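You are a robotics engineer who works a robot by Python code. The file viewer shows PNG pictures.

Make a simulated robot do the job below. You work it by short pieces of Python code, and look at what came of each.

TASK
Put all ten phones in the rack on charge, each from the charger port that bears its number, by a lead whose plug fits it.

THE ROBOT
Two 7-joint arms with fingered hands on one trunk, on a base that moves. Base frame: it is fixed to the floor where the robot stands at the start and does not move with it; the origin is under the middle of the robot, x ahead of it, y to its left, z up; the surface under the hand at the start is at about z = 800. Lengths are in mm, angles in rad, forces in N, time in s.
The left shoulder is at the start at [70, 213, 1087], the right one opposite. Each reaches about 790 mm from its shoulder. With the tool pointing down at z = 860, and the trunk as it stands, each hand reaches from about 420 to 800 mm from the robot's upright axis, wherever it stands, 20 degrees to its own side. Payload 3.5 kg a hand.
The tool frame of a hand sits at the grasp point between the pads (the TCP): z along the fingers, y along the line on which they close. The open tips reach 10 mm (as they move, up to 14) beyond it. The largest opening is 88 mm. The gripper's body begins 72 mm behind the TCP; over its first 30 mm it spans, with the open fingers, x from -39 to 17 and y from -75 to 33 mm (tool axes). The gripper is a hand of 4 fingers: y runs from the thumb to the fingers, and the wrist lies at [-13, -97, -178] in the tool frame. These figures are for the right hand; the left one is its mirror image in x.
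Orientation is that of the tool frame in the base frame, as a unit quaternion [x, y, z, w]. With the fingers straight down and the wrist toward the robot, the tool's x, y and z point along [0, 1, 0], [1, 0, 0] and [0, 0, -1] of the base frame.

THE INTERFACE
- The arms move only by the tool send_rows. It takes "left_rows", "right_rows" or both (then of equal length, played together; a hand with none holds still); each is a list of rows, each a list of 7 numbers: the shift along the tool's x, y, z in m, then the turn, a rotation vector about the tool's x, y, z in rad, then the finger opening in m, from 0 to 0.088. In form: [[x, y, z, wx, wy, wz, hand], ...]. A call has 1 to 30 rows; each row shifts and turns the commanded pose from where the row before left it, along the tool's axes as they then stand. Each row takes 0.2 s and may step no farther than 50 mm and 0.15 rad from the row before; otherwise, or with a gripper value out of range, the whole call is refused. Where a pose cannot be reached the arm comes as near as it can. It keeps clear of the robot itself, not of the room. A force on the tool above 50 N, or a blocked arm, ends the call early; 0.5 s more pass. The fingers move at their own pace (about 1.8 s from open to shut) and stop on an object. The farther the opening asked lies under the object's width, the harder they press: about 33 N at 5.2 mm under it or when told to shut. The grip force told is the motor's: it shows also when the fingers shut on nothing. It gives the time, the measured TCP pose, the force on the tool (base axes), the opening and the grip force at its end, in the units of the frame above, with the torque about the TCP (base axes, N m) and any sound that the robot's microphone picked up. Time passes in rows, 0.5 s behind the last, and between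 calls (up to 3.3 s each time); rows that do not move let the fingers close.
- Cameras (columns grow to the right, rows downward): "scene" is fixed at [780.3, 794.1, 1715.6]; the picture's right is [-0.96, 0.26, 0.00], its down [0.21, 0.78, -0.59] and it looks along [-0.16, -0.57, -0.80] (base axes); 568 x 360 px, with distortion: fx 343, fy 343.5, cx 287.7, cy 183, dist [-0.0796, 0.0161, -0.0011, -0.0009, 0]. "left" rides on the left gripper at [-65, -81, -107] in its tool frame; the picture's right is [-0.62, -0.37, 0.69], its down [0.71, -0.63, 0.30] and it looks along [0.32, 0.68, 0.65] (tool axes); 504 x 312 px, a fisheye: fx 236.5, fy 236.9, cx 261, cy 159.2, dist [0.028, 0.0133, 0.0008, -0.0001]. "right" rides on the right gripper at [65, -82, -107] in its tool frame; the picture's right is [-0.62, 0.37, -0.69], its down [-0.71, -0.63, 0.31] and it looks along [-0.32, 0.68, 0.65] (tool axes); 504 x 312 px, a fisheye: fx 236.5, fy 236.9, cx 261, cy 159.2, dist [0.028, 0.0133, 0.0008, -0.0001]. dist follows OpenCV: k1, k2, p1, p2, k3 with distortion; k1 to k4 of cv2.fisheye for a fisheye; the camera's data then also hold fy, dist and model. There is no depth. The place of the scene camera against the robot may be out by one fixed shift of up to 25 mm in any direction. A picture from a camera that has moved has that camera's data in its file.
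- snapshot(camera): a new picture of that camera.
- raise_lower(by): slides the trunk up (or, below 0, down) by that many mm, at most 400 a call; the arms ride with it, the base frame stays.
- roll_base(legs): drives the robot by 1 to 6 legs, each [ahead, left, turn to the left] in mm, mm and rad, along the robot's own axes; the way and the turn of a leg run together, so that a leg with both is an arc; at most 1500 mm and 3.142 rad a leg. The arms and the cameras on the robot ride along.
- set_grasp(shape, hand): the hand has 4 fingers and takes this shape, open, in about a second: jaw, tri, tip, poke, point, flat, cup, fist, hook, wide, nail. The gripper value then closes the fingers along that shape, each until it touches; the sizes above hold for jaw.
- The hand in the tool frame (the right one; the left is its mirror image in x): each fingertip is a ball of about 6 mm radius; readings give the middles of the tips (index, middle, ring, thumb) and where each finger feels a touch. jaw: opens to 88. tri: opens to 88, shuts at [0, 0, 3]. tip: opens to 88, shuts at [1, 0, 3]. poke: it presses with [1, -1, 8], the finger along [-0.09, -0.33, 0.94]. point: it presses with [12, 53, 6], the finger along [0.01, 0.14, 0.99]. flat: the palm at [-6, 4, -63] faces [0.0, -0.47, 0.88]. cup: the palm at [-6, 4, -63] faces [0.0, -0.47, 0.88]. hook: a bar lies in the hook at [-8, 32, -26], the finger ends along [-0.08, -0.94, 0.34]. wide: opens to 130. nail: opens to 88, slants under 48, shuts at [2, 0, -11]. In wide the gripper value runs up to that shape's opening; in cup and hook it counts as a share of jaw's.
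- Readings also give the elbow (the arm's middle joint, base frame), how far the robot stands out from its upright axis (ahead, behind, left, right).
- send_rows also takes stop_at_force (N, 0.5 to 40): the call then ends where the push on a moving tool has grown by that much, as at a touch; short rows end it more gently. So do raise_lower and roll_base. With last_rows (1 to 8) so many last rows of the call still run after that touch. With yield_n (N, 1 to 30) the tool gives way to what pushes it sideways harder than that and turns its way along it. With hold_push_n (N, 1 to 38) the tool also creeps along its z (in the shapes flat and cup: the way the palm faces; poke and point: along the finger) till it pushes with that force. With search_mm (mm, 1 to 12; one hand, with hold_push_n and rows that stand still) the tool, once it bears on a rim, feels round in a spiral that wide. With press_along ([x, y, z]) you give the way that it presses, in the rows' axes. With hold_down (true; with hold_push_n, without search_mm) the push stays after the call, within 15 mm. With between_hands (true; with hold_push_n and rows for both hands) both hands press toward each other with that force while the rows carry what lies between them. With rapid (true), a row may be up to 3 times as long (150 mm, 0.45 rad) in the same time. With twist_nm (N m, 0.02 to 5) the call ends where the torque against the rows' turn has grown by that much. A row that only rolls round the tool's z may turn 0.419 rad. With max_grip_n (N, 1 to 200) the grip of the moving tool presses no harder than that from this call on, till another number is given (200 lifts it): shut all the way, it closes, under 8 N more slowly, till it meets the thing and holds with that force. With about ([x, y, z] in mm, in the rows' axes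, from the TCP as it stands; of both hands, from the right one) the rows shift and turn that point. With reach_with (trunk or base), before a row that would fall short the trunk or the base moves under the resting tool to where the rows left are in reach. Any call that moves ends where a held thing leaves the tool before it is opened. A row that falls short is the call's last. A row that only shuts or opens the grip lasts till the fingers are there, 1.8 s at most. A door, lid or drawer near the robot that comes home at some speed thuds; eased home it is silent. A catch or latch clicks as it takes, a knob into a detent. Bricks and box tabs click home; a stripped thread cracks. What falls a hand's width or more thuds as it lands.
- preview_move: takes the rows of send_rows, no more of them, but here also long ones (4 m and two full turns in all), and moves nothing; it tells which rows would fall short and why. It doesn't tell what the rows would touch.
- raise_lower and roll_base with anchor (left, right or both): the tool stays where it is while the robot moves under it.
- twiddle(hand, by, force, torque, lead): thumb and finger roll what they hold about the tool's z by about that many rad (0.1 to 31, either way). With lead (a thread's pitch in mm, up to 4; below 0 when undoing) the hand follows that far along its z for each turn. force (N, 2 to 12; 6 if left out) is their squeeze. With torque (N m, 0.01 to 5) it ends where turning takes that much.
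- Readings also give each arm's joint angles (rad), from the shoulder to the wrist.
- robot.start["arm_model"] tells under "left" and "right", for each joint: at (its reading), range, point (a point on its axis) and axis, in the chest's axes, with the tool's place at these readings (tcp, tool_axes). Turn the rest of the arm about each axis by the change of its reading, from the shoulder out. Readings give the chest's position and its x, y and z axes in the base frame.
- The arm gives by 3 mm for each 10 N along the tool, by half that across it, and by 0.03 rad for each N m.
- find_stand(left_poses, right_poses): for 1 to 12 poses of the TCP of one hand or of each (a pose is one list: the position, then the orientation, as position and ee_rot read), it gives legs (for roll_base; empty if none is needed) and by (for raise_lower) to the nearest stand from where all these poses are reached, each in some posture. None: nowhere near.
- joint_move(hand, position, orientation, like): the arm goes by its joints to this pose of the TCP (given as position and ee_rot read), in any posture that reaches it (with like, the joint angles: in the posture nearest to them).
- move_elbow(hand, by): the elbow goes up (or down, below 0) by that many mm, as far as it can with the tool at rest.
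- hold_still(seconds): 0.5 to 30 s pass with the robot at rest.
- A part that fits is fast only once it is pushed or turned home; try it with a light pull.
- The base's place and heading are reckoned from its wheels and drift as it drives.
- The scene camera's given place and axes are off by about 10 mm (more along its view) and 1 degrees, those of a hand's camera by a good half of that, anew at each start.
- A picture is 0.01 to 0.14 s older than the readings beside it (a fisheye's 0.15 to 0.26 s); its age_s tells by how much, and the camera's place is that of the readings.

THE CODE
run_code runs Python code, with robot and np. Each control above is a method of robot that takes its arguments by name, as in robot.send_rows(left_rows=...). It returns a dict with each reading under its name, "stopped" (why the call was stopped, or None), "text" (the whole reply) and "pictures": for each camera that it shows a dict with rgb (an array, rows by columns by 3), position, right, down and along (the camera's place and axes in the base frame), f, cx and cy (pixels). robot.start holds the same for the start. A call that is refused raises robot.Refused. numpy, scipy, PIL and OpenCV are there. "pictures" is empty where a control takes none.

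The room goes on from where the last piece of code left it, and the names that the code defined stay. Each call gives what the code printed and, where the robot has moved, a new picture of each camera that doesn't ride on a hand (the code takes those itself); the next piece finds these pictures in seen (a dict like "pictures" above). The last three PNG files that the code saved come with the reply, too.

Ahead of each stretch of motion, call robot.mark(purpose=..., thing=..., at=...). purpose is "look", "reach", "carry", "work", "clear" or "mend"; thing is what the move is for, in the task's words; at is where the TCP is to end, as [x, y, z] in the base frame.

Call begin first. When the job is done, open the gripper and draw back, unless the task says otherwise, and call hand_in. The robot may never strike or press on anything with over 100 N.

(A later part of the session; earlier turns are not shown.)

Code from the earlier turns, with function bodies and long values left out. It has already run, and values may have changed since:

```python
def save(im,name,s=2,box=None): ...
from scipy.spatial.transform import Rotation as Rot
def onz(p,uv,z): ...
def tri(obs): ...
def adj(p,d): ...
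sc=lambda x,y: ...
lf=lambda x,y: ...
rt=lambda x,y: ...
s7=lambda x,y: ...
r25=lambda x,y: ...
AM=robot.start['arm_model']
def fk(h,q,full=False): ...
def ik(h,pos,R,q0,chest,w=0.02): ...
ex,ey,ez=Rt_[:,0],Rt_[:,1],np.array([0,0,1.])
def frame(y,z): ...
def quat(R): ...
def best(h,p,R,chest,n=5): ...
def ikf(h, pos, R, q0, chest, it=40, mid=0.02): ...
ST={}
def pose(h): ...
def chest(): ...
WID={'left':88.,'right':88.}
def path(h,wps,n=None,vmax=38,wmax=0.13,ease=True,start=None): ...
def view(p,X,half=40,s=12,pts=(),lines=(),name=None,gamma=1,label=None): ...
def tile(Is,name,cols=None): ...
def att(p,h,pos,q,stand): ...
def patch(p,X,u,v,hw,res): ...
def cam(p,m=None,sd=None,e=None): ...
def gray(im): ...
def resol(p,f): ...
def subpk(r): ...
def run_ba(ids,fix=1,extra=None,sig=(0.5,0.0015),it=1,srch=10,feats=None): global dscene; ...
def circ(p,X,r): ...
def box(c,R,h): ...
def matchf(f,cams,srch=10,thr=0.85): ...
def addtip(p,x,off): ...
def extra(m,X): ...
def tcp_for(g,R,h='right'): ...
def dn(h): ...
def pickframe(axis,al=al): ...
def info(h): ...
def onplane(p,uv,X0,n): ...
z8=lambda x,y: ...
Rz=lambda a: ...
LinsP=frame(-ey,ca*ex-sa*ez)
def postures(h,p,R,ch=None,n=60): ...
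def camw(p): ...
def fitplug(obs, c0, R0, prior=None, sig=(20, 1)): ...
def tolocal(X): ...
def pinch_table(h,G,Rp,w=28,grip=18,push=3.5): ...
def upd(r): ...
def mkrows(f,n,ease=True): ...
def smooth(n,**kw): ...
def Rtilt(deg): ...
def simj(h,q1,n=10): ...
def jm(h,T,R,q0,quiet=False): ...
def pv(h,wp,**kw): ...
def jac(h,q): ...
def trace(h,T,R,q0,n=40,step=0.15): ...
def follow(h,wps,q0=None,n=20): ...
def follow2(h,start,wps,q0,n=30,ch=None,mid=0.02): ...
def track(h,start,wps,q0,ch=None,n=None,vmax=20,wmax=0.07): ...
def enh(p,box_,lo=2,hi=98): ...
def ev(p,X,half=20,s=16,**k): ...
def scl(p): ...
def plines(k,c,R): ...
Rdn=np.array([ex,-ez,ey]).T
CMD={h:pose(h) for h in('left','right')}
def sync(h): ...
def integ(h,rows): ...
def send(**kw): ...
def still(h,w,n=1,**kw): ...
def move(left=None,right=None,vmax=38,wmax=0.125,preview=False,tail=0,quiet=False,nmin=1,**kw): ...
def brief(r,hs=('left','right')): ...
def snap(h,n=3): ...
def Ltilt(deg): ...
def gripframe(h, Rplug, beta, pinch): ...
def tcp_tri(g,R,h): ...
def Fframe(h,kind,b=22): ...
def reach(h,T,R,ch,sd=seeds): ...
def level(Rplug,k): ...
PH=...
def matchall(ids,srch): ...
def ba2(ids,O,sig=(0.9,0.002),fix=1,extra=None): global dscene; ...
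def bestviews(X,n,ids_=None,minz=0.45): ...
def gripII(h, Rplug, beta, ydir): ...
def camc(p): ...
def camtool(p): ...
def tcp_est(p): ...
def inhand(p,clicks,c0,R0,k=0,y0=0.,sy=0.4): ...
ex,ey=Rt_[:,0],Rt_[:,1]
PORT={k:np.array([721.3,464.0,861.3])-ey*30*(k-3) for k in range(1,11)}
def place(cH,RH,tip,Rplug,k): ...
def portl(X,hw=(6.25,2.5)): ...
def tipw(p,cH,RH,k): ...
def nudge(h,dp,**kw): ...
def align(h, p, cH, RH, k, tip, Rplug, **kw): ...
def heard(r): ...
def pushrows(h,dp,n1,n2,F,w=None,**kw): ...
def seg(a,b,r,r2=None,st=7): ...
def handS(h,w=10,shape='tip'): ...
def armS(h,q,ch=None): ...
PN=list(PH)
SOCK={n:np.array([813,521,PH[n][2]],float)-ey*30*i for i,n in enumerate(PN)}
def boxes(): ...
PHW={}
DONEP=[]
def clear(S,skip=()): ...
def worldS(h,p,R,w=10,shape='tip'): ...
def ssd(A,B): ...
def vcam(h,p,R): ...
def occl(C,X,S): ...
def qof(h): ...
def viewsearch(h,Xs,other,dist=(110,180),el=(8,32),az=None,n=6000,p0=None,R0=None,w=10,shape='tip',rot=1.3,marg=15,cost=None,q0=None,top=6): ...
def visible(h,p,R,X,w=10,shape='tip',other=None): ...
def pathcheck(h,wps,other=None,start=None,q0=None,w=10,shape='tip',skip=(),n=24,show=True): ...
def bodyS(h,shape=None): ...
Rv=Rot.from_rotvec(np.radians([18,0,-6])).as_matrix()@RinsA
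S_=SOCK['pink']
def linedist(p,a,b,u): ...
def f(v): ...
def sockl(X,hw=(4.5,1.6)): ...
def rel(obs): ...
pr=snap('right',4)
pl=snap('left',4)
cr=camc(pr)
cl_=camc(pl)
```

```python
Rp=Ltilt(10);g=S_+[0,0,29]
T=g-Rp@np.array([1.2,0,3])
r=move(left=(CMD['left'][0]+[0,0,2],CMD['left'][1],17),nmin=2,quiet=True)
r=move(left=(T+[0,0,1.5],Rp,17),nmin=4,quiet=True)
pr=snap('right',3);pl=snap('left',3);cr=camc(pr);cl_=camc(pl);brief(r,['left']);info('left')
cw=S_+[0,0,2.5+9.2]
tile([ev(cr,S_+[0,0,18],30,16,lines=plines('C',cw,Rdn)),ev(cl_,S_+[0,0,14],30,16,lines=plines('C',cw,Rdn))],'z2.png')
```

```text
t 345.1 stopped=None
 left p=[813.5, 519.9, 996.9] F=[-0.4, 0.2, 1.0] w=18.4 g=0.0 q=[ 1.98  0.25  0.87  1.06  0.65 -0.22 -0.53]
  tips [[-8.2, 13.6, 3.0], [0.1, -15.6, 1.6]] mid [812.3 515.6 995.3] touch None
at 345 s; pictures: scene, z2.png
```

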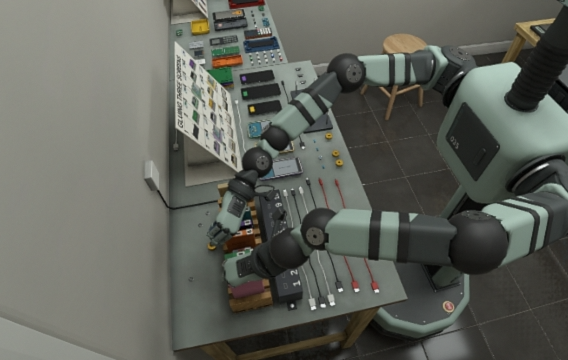

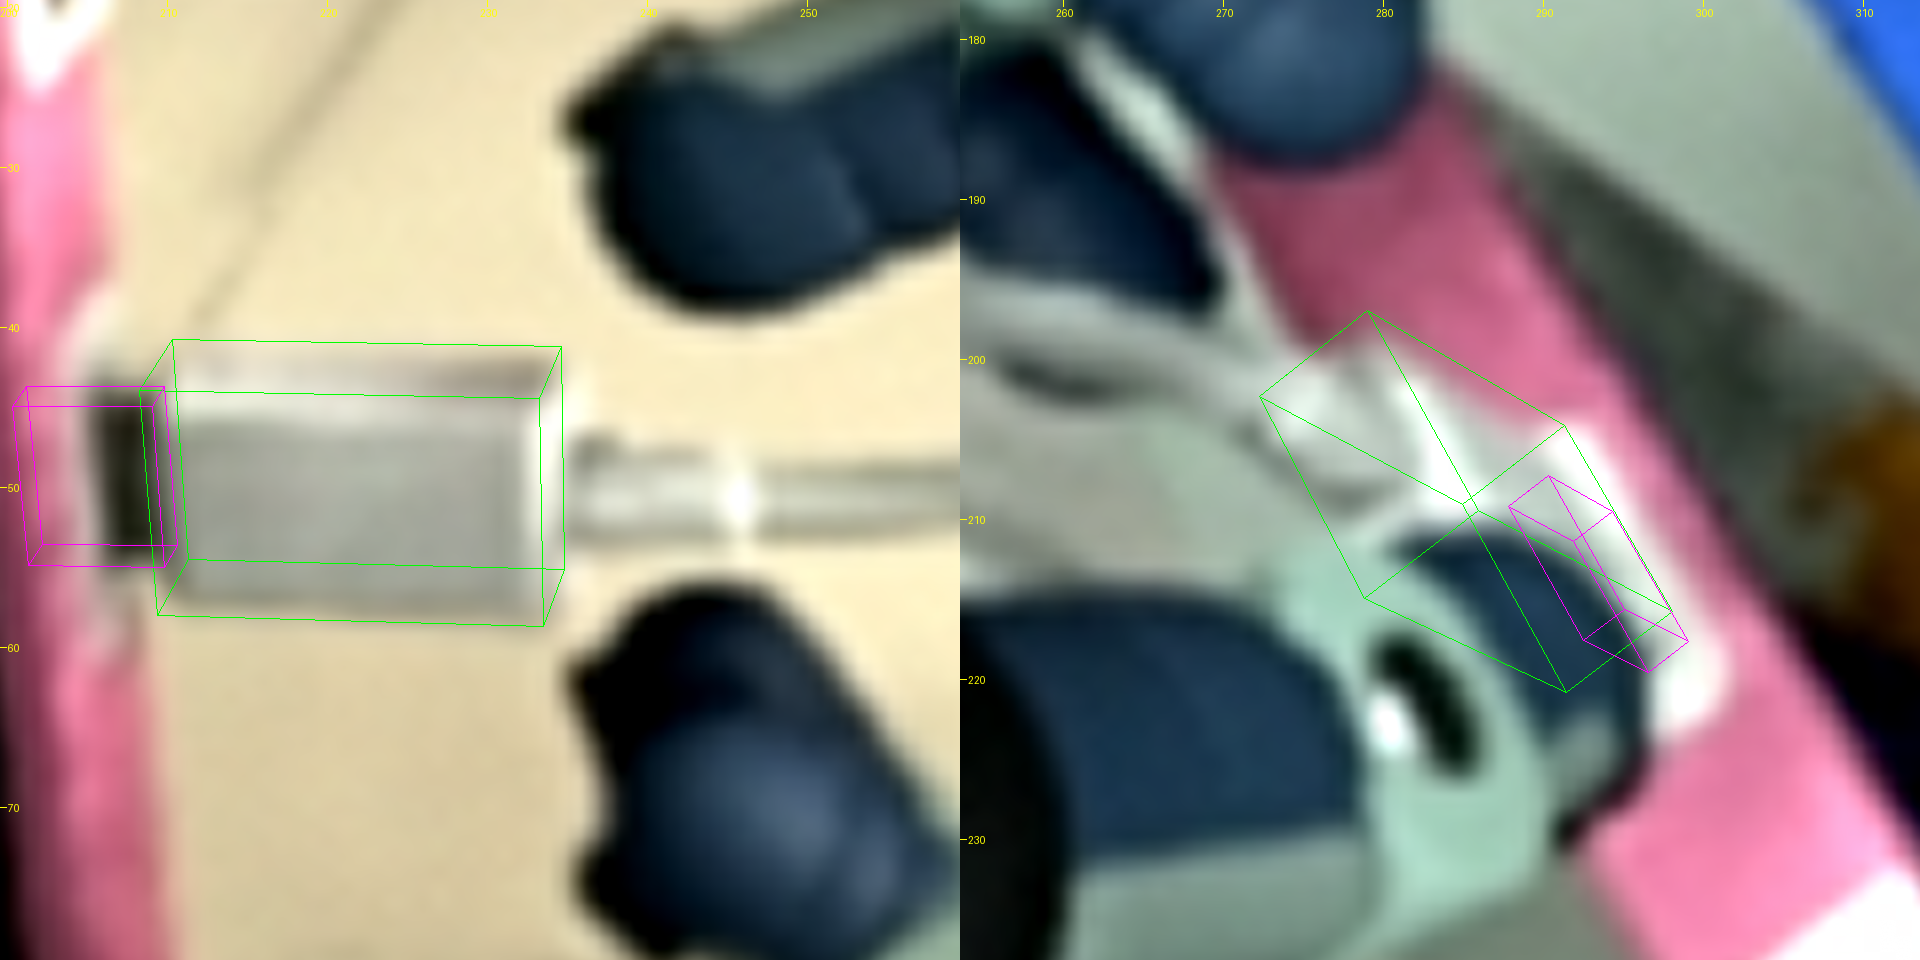

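```python
r=move(left=(CMD['left'][0]+[0.7,0,0],CMD['left'][1],0),nmin=2,tail=1,quiet=True,max_grip_n=8)
pr=snap('right',2);I0=ev(camc(pr),S_+[0,0,18],30,16);info('left')
r=pushrows('left',[0,0,0],0,9,15);print(ST['left_contact_force'],ST['left_fingertips'])
pr=snap('right',3);pl=snap('left',3);cr=camc(pr);cl_=camc(pl)
tile([I0,ev(cr,S_+[0,0,18],30,16)],'z2.png')
```

```text
tips [[-7.2, 0.8, 1.8], [-0.2, -9.7, 3.0]] mid [809.9 515.5 995.9] touch [None, [4.3, 6.9, 9.7], None, None]
t 349.3 stopped=None
 left p=[817.7, 517.9, 994.2] F=[2.74, 0.31, 11.74] w=2.1 g=8.4 q=[ 1.96  0.25  0.86  1.04  0.63 -0.21 -0.53]
   touch [None, [5.9, 9.4, 9.2], None, [1.4, -1.9, 6.1]]
[1.8, 0.7, 14.4] [[-5.8, -0.6, 2.4], [6.8, 10.2, 3.2], [21.0, -4.0, -55.0], [0.0, -2.6, 0.9]]
at 349 s; pictures: scene, z2.png
```

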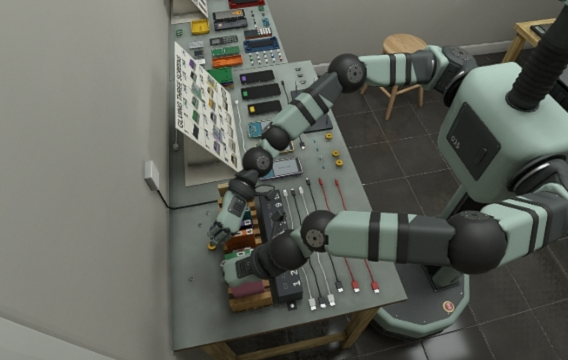

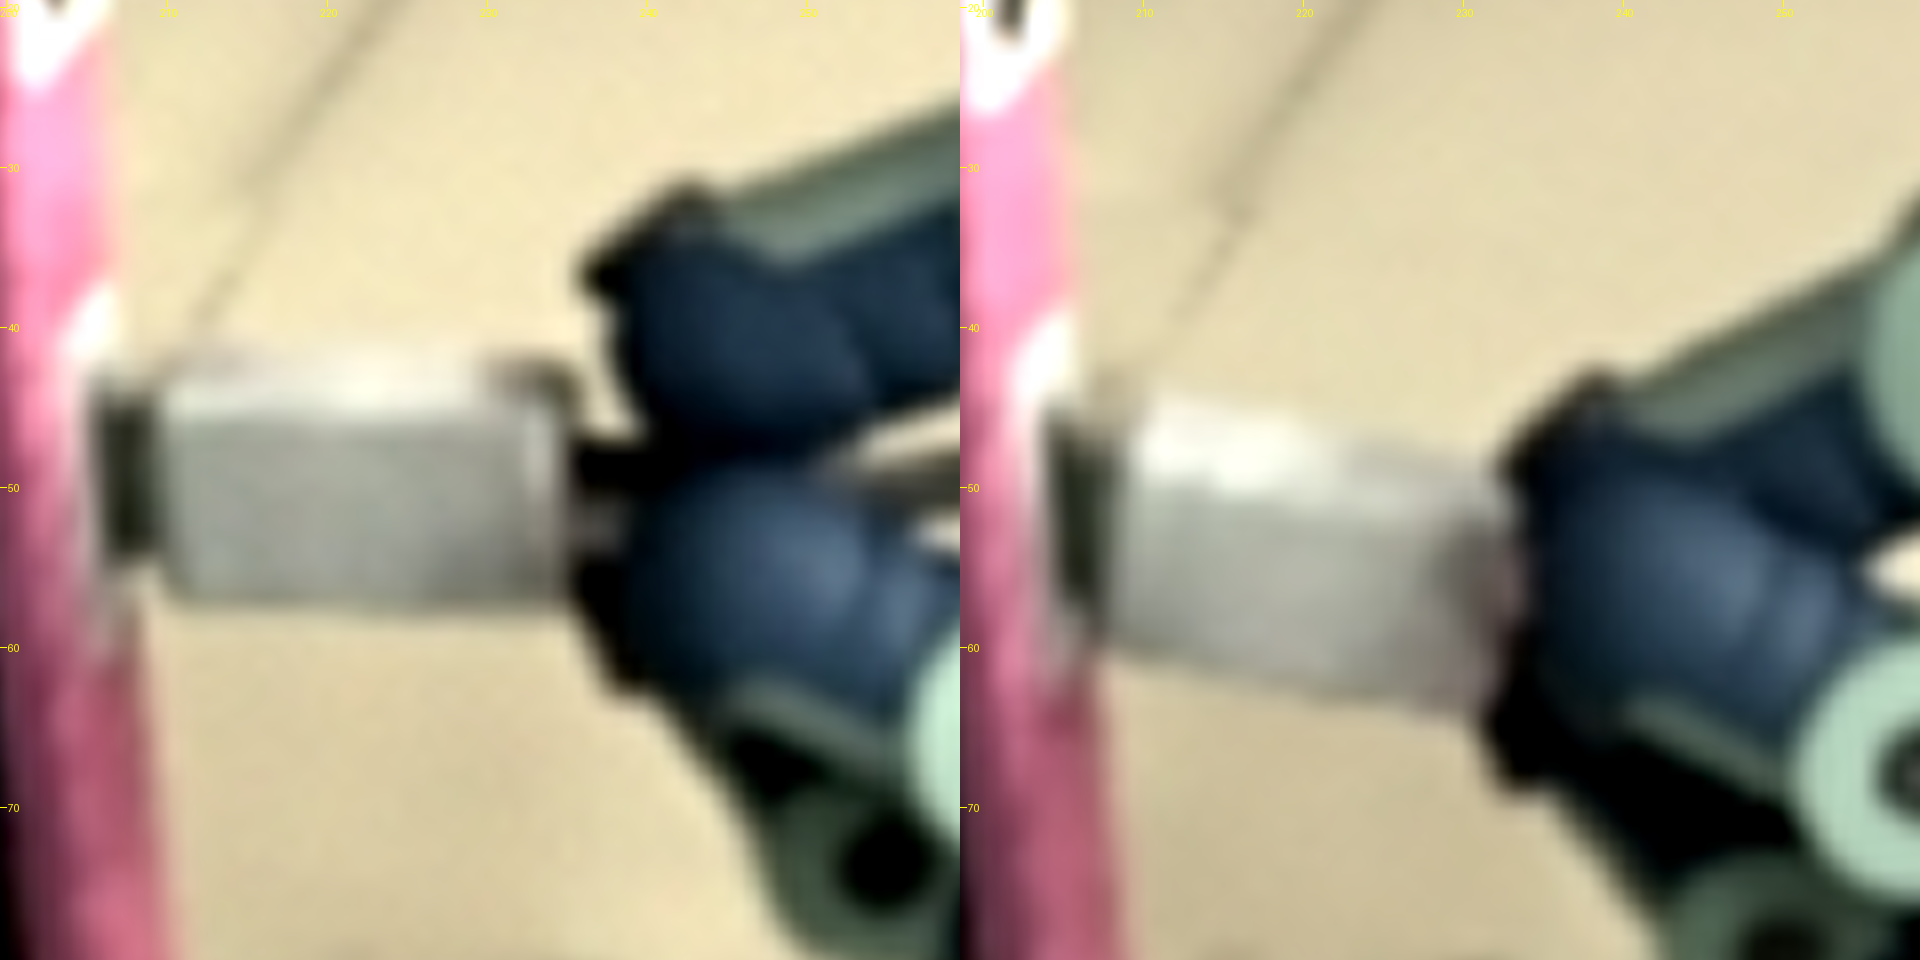

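```python
r=pushrows('left',[-5,0.7,0],5,2,15);print(ST['left_contact_force'],ST['left_fingertips'])
pr=snap('right',3);pl=snap('left',3);cr=camc(pr);cl_=camc(pl)
tile([ev(cl_,S_+[0,0,14],30,16),ev(cr,S_+[0,0,18],30,16)],'z2.png')
```

```text
t 350.8 stopped=None
 left p=[813.7, 519.4, 992.3] F=[4.7, 1.77, 13.9] w=2.6 g=7.9 q=[ 1.97  0.27  0.86  1.09  0.63 -0.18 -0.52]
   touch [None, [4.8, 7.9, 7.9], None, [-0.3, 0.2, 2.5]]
 heard: snap
[3.9, 0.3, 13.7] [[-5.8, -0.6, 2.4], [6.8, 10.2, 3.2], [21.0, -4.0, -55.0], [0.7, -3.7, 1.1]]
at 351 s; pictures: scene, z2.png
```

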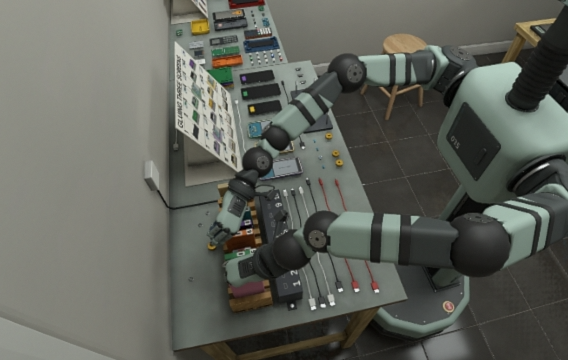

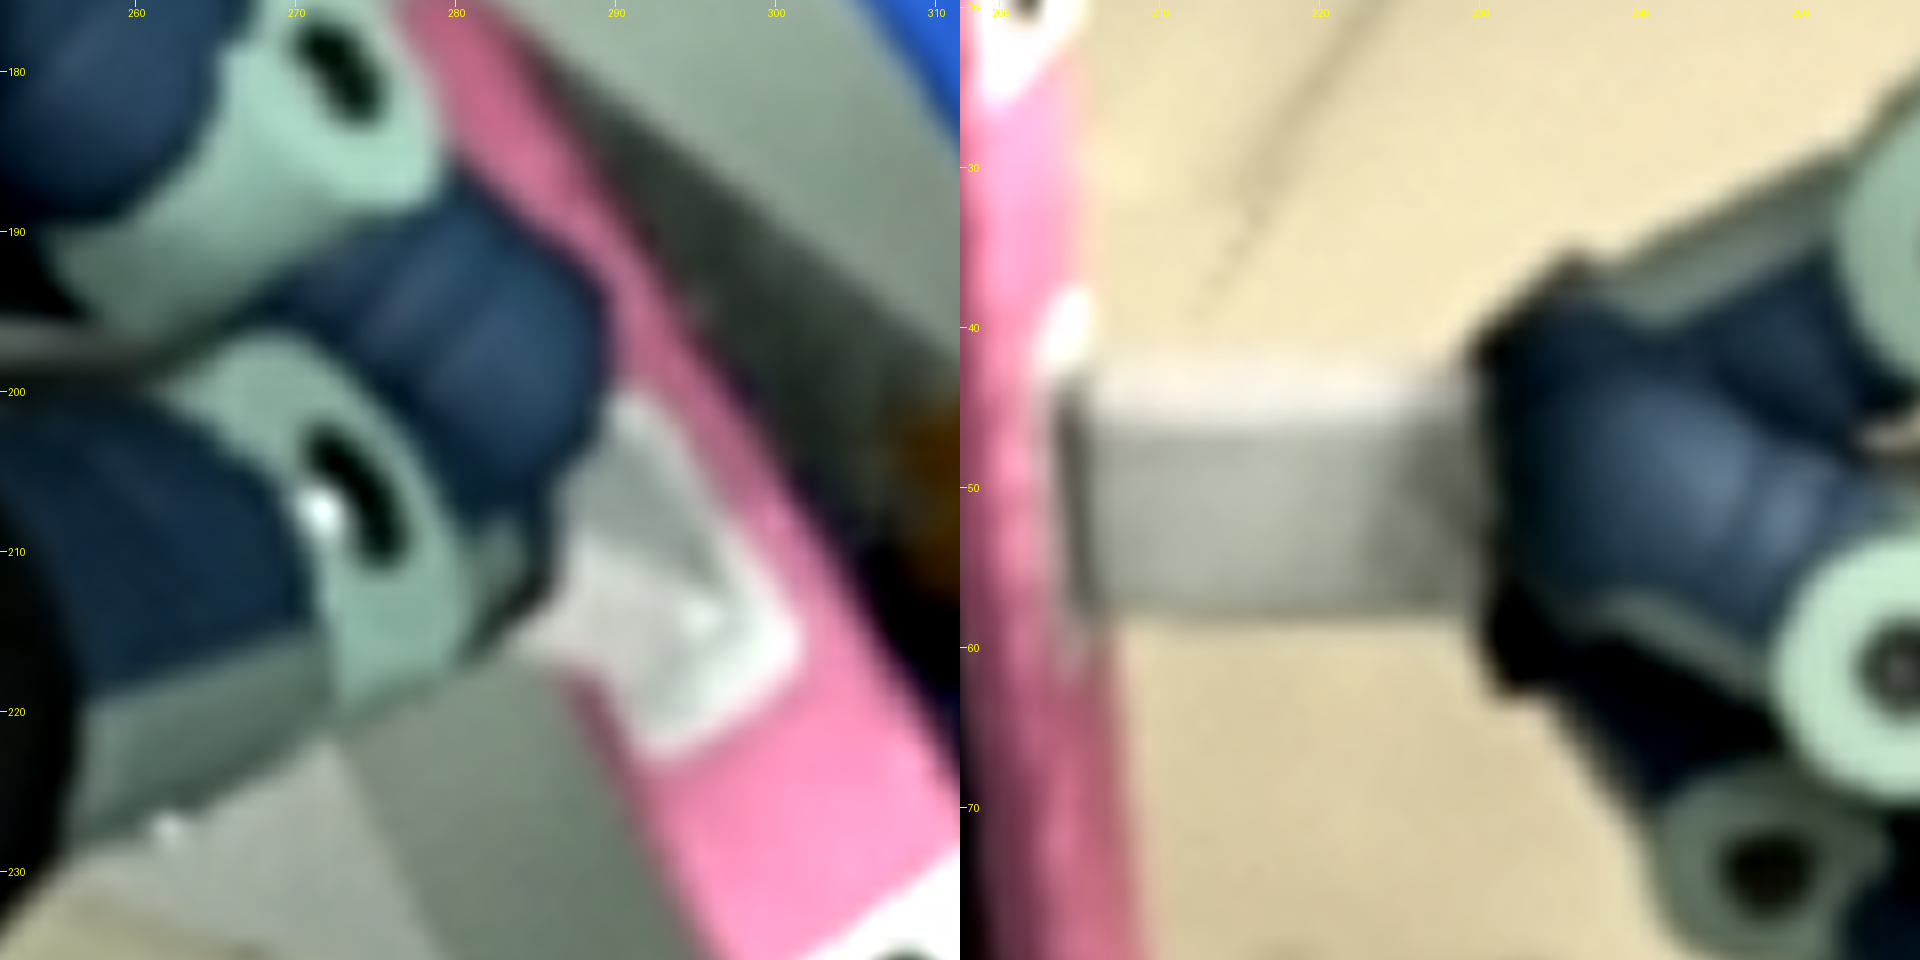

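```python
robot.mark(purpose='clear',thing='white lead at the pink phone (3)',at=[805,570,1030])
p,R=CMD['left']
r=move(left=(p+[2,0,7],R,28),nmin=2,quiet=True)
r=move(left=[(p+[2,30,22],R,30),(p+[-5,55,45],R,30)],nmin=5,quiet=True);sync('left');brief(r)
DONEP.append('pink')
pr=snap('right',3);pl=snap('left',3);save(pr,'r.png',3);save(pl,'l.png',3)
```

```text
t 353.5 stopped=None
 left p=[806.5, 575.0, 1026.1] F=[0.1, -0.6, -1.0] w=28.3 g=0.1 q=[ 2.07  0.38  0.82  1.14  0.64 -0.27 -0.59]
 right p=[868.5, 431.0, 1007.9] F=[0.0, 0.5, -0.8] w=3.7 g=0.1 q=[ 1.8   0.05  0.61  0.88 -0.27 -0.1  -1.59]
at 353 s; pictures: scene, r.png, l.png
```

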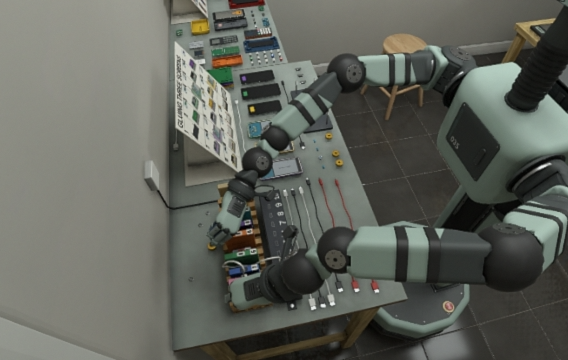

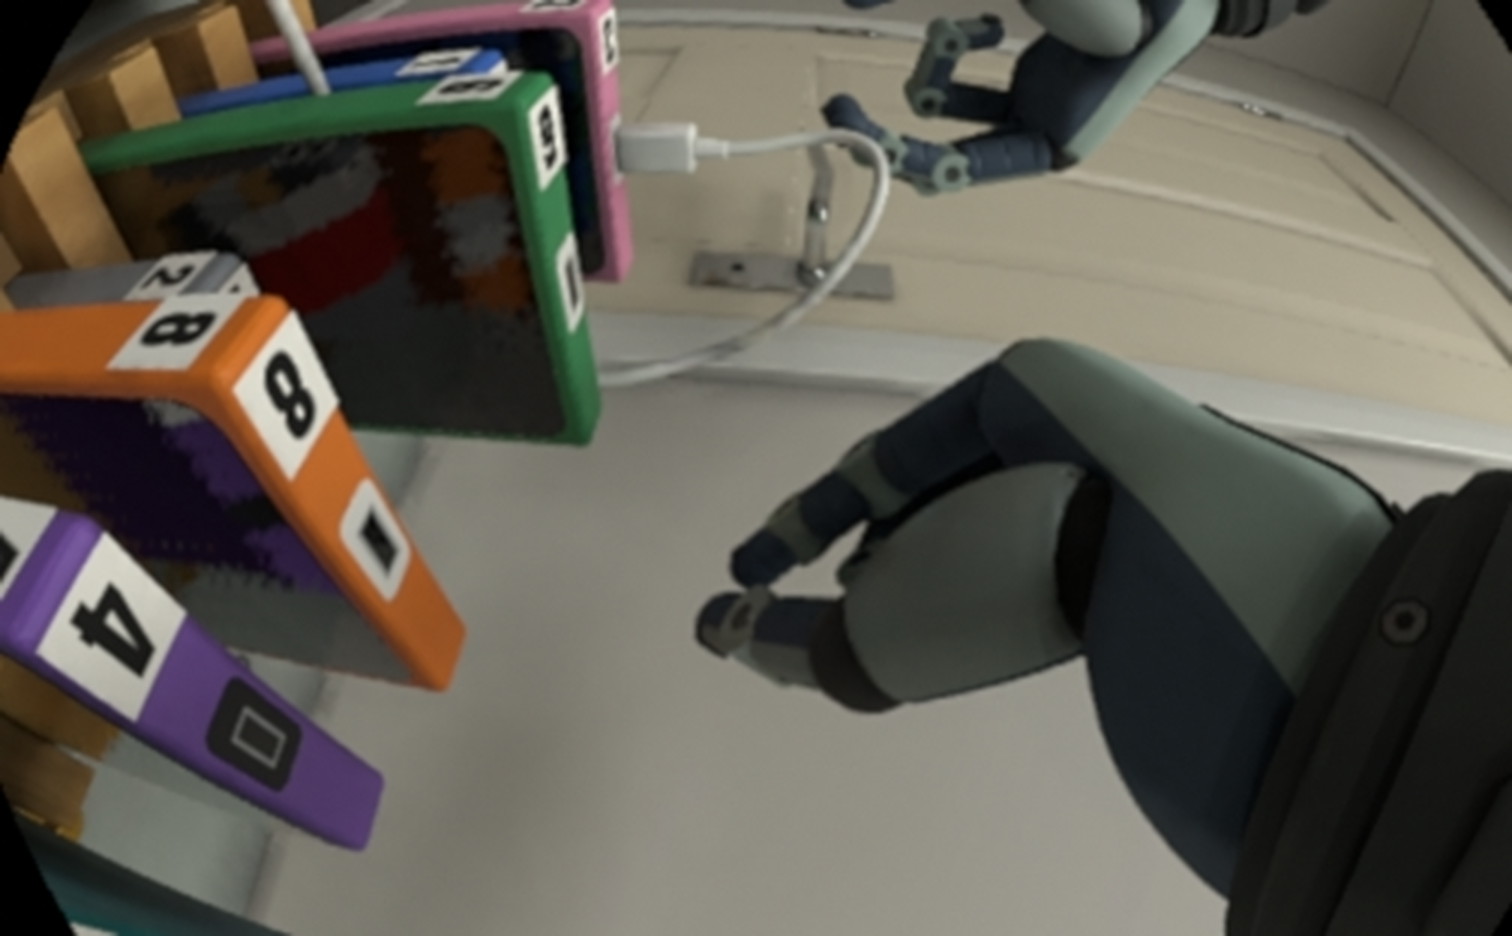

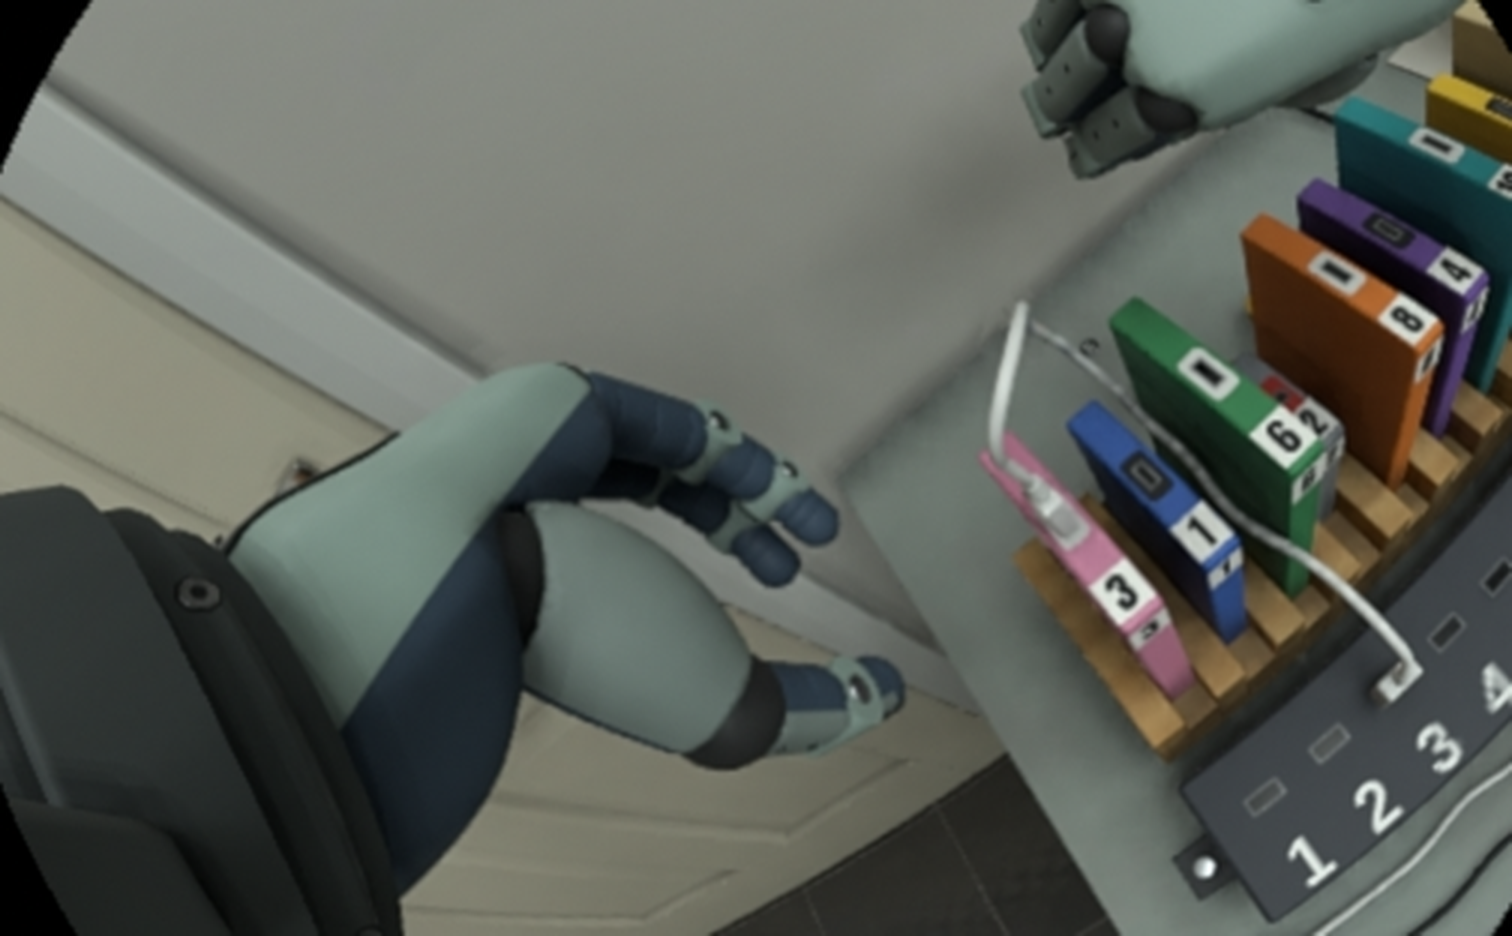

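```python
PHW.update(pink=37,blue=34,green=39,grey=24,orange=37,purple=35,teal=40,brown=26,yellow=33,tan=37)
for n in PN: PH[n]=(PH[n][0],PH[n][1],float(SOCK[n][2]))
def hframe(h,yaw,beta):
    # tool y = ex turned by yaw; beta>0: cord on the ring side (hand leans to its index side)
    y=Rz(np.radians(yaw))@ex;a=-ez;x=np.cross(y,a);idx=x if h=='right' else -x;b=np.radians(beta)
    return frame(y,np.cos(b)*a-np.sin(b)*idx)
def occbox(C,X):
    P=X+np.linspace(0.02,1,60)[:,None]*(C-X);return clear(np.c_[P,np.zeros(len(P))],skip=SKIP)[0]
for n in PN[1:]:
    SKIP=(n,);print(n,PH[n])
    for h in('left','right'):
        out=[]
        for yaw in ((-90,0,90) if PH[n][1]!='R' else range(-120,121,15)):
            for beta in((-45,-35,-25,-15,0,15,25,35,45,55,65)):
                R=hframe(h,yaw,beta);T=tcp_for(SOCK[n]+[0,0,15],R,h);c=clear(worldS(h,T,R,12),skip=(n,))[0]
                T2=tcp_for(SOCK[n]+[0,0,22],R,h);v=visible(h,T2,R,SOCK[n],8)[0];o=occbox(vcam(h,T2,R)['position'],SOCK[n])
                if c>0.5: out.append('%d/%d:%.0f%s'%(yaw,beta,c,'v' if v>0 and o>0 else ''))
        print('  ',h,' '.join(out))
```

```text
blue (1, 'M', 948.3)
   left 0/0:2v 0/15:10v 0/25:8v 0/35:4
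   right 0/-25:6 0/-15:11 0/0:16v 0/15:14v 0/25:11v 0/35:6v
green (6, 'C', 971.1)
   left -90/-45:20 -90/-35:28 -90/-25:28 -90/-15:28 -90/0:28v -90/15:28v -90/25:28v -90/35:27v -90/45:28v -90/55:28v -90/65:28v 0/-45:6 0/-35:13 0/-25:20 0/-15:26 0/0:36v 0/15:38v 0/25:38v 0/35:38v 0/45:38v 0/55:36v 0/65:29v 90/-45:27 90/-35:27 90/-25:28 90/-15:28 90/0:28v 90/15:27v 90/25:27v 90/35:27v 90/45:27v 90/55:17v
   right -90/-45:27 -90/-35:28 -90/-25:28 -90/-15:28 -90/0:28v -90/15:28v -90/25:28v -90/35:28v -90/45:28v -90/55:17v 0/-45:31 0/-35:38 0/-25:38 0/-15:38 0/0:38v 0/15:38v 0/25:38v 0/35:34v 0/45:28v 0/55:21v 0/65:10v 90/-45:20 90/-35:27 90/-25:28 90/-15:28 90/0:28v 90/15:27v 90/25:27v 90/35:27v 90/45:27v 90/55:28v 90/65:28v
grey (2, 'R', 921.3)
   left 0/15:4 15/15:2
   right -15/0:4 0/0:4v 0/15:1 15/0:3v
orange (8, 'C', 958.8)
   left -90/-45:18 -90/-35:18 -90/-25:18 -90/-15:18 -90/0:18v -90/15:18v -90/25:17v -90/35:17v -90/45:17v -90/55:17v -90/65:17v 0/-45:11 0/-35:17 0/-25:24 0/-15:25 0/0:25v 0/15:25v 0/25:25v 0/35:25v 0/45:24v 0/55:22v 0/65:14 90/-45:17 90/-35:17 90/-25:17 90/-15:18 90/0:18v 90/15:18v 90/25:18v 90/35:18v 90/45:18v 90/55:17v
   right -90/-45:18 -90/-35:18 -90/-25:18 -90/-15:18 -90/0:18v -90/15:18v -90/25:17v -90/35:17v -90/45:17v -90/55:17v 0/-45:13 0/-35:19 0/-25:25 0/-15:25 0/0:25v 0/15:25v 0/25:25v 0/35:25v 0/45:25v 0/55:20v 0/65:11 90/-45:17 90/-35:17 90/-25:17 90/-15:18 90/0:18v 90/15:18v 90/25:18v 90/35:18v 90/45:18v 90/55:18v 90/65:18v
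purple (4, 'M', 953.0)
   left -90/-45:3 -90/-35:4 -90/-25:4 -90/-15:4 -90/0:4v -90/15:3v -90/25:3v -90/35:2v -90/45:1v 0/-45:10 0/-35:16 0/-25:18 0/-15:18 0/0:17v 0/15:15v 0/25:12v 0/35:10v 0/45:7 0/55:3 90/-45:3 90/-35:4 90/-25:4 90/-15:4 90/0:4v 90/15:4v 90/25:4v 90/35:4v 90/45:3v 90/55:2v
   right -90/-45:3 -90/-35:4 -90/-25:4 -90/-15:4 -90/0:4v -90/15:3v -90/25:3v -90/35:2v -90/45:1v 0/-45:1 0/-35:7 0/-25:13 0/-15:17 0/0:18v 0/15:18v 0/25:18v 0/35:16v 0/45:14v 0/55:11v 0/65:8 90/-45:3 90/-35:4 90/-25:4 90/-15:4 90/0:4v 90/15:4v 90/25:4v 90/35:4v 90/45:3v 90/55:2
teal (10, 'C', 968.3)
   left -90/-45:20 -90/-35:26 -90/-25:26 -90/-15:26 -90/0:26v -90/15:26v -90/25:26v -90/35:27v -90/45:27v -90/55:27v -90/65:27v 0/-45:29 0/-35:32 0/-25:32 0/-15:32 0/0:32v 0/15:32v 0/25:32v 0/35:32v 0/45:32v 0/55:32v 0/65:32v 90/-45:27 90/-35:27 90/-25:26 90/-15:26 90/0:26v 90/15:26v 90/25:26v 90/35:26v 90/45:26v 90/55:17v
   right -90/-45:26 -90/-35:26 -90/-25:26 -90/-15:26 -90/0:26v -90/15:26v -90/25:26v -90/35:27v -90/45:27v -90/55:17v 0/-45:32 0/-35:32 0/-25:32 0/-15:32 0/0:32v 0/15:32v 0/25:32v 0/35:32v 0/45:32v 0/55:31v 0/65:28v 90/-45:20 90/-35:27 90/-25:26 90/-15:26 90/0:26v 90/15:26v 90/25:26v 90/35:26v 90/45:26v 90/55:26v 90/65:26v
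brown (5, 'R', 925.3)
   left -45/15:3v -45/25:1v -30/0:4v -30/15:5v -30/25:3v -15/0:1v -15/15:8v -15/25:6v -15/35:3v -15/45:1 0/15:8v 0/25:10v 0/35:7 0/45:3 15/15:6v 15/25:9v 15/35:6 15/45:3 30/15:4v 30/25:6 30/35:4 30/45:1 45/15:4v 45/25:4 45/35:2 60/25:2v 60/35:1 120/-45:1
   right -45/-35:3 -45/-25:5 -45/-15:2 -30/-25:8 -30/-15:9 -30/0:2 -15/-25:8 -15/-15:14 -15/0:8 0/-35:3 0/-25:9 0/-15:15 0/0:11v 0/15:2 15/-35:3 15/-25:9 15/-15:12 15/0:4v 30/-35:3 30/-25:7 30/-15:6 45/-35:3 45/-25:3 60/-45:1 120/25:2v 120/35:1
yellow (9, 'M', 944.3)
   left -90/-45:2 -90/-35:2 -90/-25:2 -90/-15:2 -90/0:2v -90/15:2v -90/25:2v -90/35:1v 0/-45:3 0/-35:10 0/-25:16 0/-15:17 0/0:16v 0/15:14v 0/25:11v 0/35:8 0/45:5 0/55:1 90/-45:2 90/-35:2 90/-25:3 90/-15:3 90/0:3v 90/15:3v 90/25:3v 90/35:2v 90/45:2 90/55:1v
   right -90/-45:2 -90/-35:2 -90/-25:2 -90/-15:2 -90/0:2v -90/15:2v -90/25:2v -90/35:1v 0/-35:5 0/-25:11 0/-15:16 0/0:18v 0/15:17v 0/25:17v 0/35:17v 0/45:17v 0/55:10 0/65:1 90/-45:2 90/-35:2 90/-25:3 90/-15:3 90/0:3v 90/15:3v 90/25:3v 90/35:2v 90/45:2 90/55:1
tan (7, 'C', 961.3)
   left -90/-45:20 -90/-35:28 -90/-25:28 -90/-15:28 -90/0:28v -90/15:28v -90/25:28v -90/35:28v -90/45:28v -90/55:28v -90/65:28v 0/-45:30 0/-35:33 0/-25:33 0/-15:33 0/0:33v 0/15:33v 0/25:33v 0/35:34v 0/45:33v 0/55:33v 0/65:33v 90/-45:28 90/-35:28 90/-25:28 90/-15:28 90/0:28v 90/15:28v 90/25:28v 90/35:28v 90/45:28v 90/55:17v
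   right -90/-45:28 -90/-35:28 -90/-25:28 -90/-15:28 -90/0:28v -90/15:28v -90/25:28v -90/35:28v -90/45:28v -90/55:17v 0/-45:33 0/-35:34 0/-25:33 0/-15:33 0/0:33v 0/15:33v 0/25:33v 0/35:33v 0/45:33v 0/55:32v 0/65:27v 90/-45:20 90/-35:28 90/-25:28 90/-15:28 90/0:28v 90/15:28v 90/25:28v 90/35:28v 90/45:28v 90/55:28v 90/65:28v
at 353 s; pictures: none, as the robot has not moved
```

```python
for n in('grey','brown'):
  for h in('right','left'):
    for z in(18,22):
        out=[]
        for beta in(-25,-20,-15,-10,-5,0):
            best=max((clear(worldS(h,SOCK[n]+[0,0,z]-hframe(h,yaw,beta)@np.array([-2 if h=='right' else 2,0,3]),hframe(h,yaw,beta),10,'tri'),skip=(n,))[0],yaw) for yaw in range(-60,61,10))
            out.append('%d: %.0f@%d'%(beta,*best))
        print(n,h,z,out)
ch=chest()
qR0=np.array([1.9,-0.3,0.7,1.2,-0.5,0,0.5]);print(qof('right'),qof('left'),np.array(AM['right']['range']).round(2).tolist(),np.array(AM['left']['range']).round(2).tolist())
for n in PN[1:]:
    R=hframe('right',0,-12);T=track('right',CMD['right'],[(SOCK[n]+[-60,0,120],R,10),(SOCK[n]+[0,0,15],R,10)],qof('right'));print(n,T[-1].round(2))
for k in(1,2,5,8,10):
    T=track('left',CMD['left'],[(PORT[k]+[-80,0,100],LinsP,10),(PORT[k]+[0,0,12],LinsP,10)],qof('left'));print(k,T[-1].round(2))
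```

```text
grey right 18 ['-25: -2@40', '-20: -0@30', '-15: 3@30', '-10: 4@20', '-5: 6@10', '0: 8@0']
grey right 22 ['-25: 0@40', '-20: 3@30', '-15: 5@20', '-10: 7@10', '-5: 9@0', '0: 9@0']
grey left 18 ['-25: -9@10', '-20: -7@-30', '-15: -5@-30', '-10: -2@-30', '-5: 1@-30', '0: 2@-20']
grey left 22 ['-25: -5@-40', '-20: -4@-40', '-15: -2@-30', '-10: 1@-30', '-5: 1@-20', '0: 2@-20']
brown right 18 ['-25: 10@10', '-20: 10@10', '-15: 10@0', '-10: 11@0', '-5: 11@0', '0: 9@-10']
brown right 22 ['-25: 10@0', '-20: 11@0', '-15: 11@0', '-10: 11@0', '-5: 11@0', '0: 10@-10']
brown left 18 ['-25: -5@-40', '-20: -2@-30', '-15: 0@-30', '-10: 3@-30', '-5: 6@-30', '0: 6@-20']
brown left 22 ['-25: -3@-40', '-20: -1@-30', '-15: 2@-30', '-10: 4@-30', '-5: 6@-30', '0: 8@-20']
[ 1.805  0.049  0.614  0.878 -0.272 -0.099 -1.593] [ 2.07   0.38   0.822  1.138  0.644 -0.271 -0.586] [[-1.15, 2.97], [-0.4, 2.57], [-2.57, 2.57], [0.03, 2.51], [-1.47, 1.47], [-2.01, 2.01], [-3.0, 3.0]] [[-1.15, 2.97], [-0.4, 2.57], [-2.57, 2.57], [0.03, 2.51], [-1.47, 1.47], [-2.01, 2.01], [-3.0, 3.0]]
blue [ 1.78 -0.38  0.93  0.38  0.88 -0.3  -0.4   8.95  0.02]
green [ 1.76 -0.34  0.86  0.37  0.81 -0.35 -0.4   0.67  0.06]
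grey [ 1.72 -0.16  0.97  0.65  0.75 -0.13 -0.41  0.08  0.24]
orange [ 1.84 -0.05  0.97  0.83  0.76 -0.14 -0.38  0.02  0.35]
purple [ 1.86  0.05  0.95  0.94  0.73 -0.11 -0.38  0.01  0.45]
teal [ 1.92  0.14  0.93  1.03  0.71 -0.12 -0.38  0.01  0.54]
brown [ 1.85  0.21  0.9   1.08  0.62 -0.06 -0.41  0.01  0.62]
yellow [ 1.92  0.29  0.86  1.14  0.61 -0.09 -0.43  0.01  0.69]
tan [ 1.97  0.35  0.83  1.17  0.59 -0.13 -0.45  0.01  0.75]
1 [ 1.84  0.56  0.53  1.61 -0.3   0.03 -2.36  0.    0.64]
2 [ 1.83  0.49  0.54  1.62 -0.28  0.09 -2.32  0.    0.68]
5 [ 1.82  0.24  0.58  1.58 -0.23  0.24 -2.14  0.    0.64]
8 [ 1.82 -0.03  0.59  1.44 -0.14  0.3  -1.92  0.    0.37]
10 [ 1.8  -0.22  0.59  1.28 -0.07  0.28 -1.77  0.01  0.18]
at 353 s; pictures: none, as the robot has not moved
```

```python
for k in PORT: PORT[k]=PORT[k]+[0.3,-0.5,0]
RL0=hframe('left',0,0);RRg=hframe('right',0,-20)
A5=np.array([537,549,804.]);H=np.array([535,290,0.])
wl=[((740,590,1010),Ltilt(8),30),((600,565,920),RL0,28),(A5+[0,0,45],RL0,28)]
wr=[((815,392,1022),Rv,6),((725,345,1020),Rot.from_matrix([Rv,RRg]).mean([3,1]).as_matrix(),10),((620,260,950),Rot.from_matrix([Rv,RRg]).mean([1,3]).as_matrix(),20),(H+[0,-70,850],RRg,30)]
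TL=pathcheck('left',wl,bodyS('right'),shape='tri');TR=pathcheck('right',wr,bodyS('left'))
print(pv('left',wl),pv('right',wr))
RLup=hframe('left',0,-55)
T2=pathcheck('left',[(A5+[0,0,4],RL0,10),(A5+[0,-15,100],RL0,10),((536,420,1060),hframe('left',0,-30),10),(H+[0,0,1165],RLup,10)],np.vstack([worldS('right',wr[-1][0],RRg,30,'tri'),armS('right',TR[-1,:7])]),start=(wl[-1][0],RL0),q0=TL[-1,:7],skip=('table',))
```

```text
left rows 9 hand (np.float64(40.0), 'table', np.float64(1.0)) arm (np.float64(144.8), 'table') other 101 ikerr 0.0 margin 0.21 [1.96 0.47 0.7  2.3  0.83 0.79 0.01]
right rows 16 hand (np.float64(37.3), 'green', np.float64(0.0)) arm (np.float64(81.8), 'teal') other 101 ikerr 0.0 margin 0.20 [ 2.05  0.9   0.37  2.31  0.07  0.67 -0.62]
every row is in reach every row is in reach
left rows 13 hand (np.float64(104.2), 'charger', np.float64(0.0)) arm (np.float64(183.8), 'charger') other 160 ikerr 0.0 margin 0.10 [2.33 0.44 1.31 2.21 0.6  0.34 0.61]
at 353 s; pictures: scene
```

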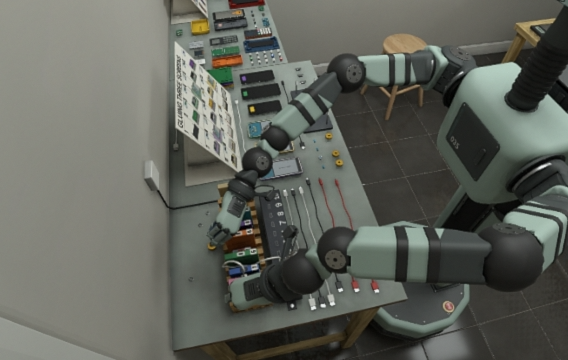

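```python
H=np.array([575,300,0.]);wr[-1]=(H+[0,-100,850],RRg,30)
robot.mark(purpose='reach',thing='USB-A plug of a red lead (for the grey phone, 2)',at=[537,549,806])
wl[-1]=(A5+[0,0,55],RL0,28)
r=smooth(20,left=wl,right=wr)
r=upd(robot.set_grasp(shape='tip',hand='left'));WID['left']=88
r=upd(robot.set_grasp(shape='tri',hand='right'));WID['right']=88
pl=snap('left',6);pr=snap('right',4);save(pl,'l.png',3);save(pr,'r.png',3)
def flat(c,ax,k='A'):
    ax=np.array(ax,float);ax/=np.linalg.norm(ax);return np.array(c,float),np.array([np.cross(ax,ez),ax,ez]).T
c,Rp=flat(A5,ey)
ev(camc(pl),A5,26,18,lines=plines('A',c,Rp),name='z.png')
```

```text
t 358.8 stopped=None
 left p=[536.6, 547.7, 859.5] F=[0.0, 0.8, 0.3] w=27.1 g=0.1 q=[2.01 0.46 0.71 2.33 0.86 0.76 0.06]
 right p=[576.2, 198.8, 849.6] F=[0.2, -0.1, 0.1] w=28.3 g=0.1 q=[ 2.08  0.89  0.36  2.17  0.08  0.52 -0.6 ]
  err left [-0.4 -1.3  0.5] [-0.2 -0.1 -0.2]
  err right [ 1.2 -1.2 -0.4] [-0.  -0.  -0.1]
at 366 s; pictures: scene, l.png, r.png, z.png
```

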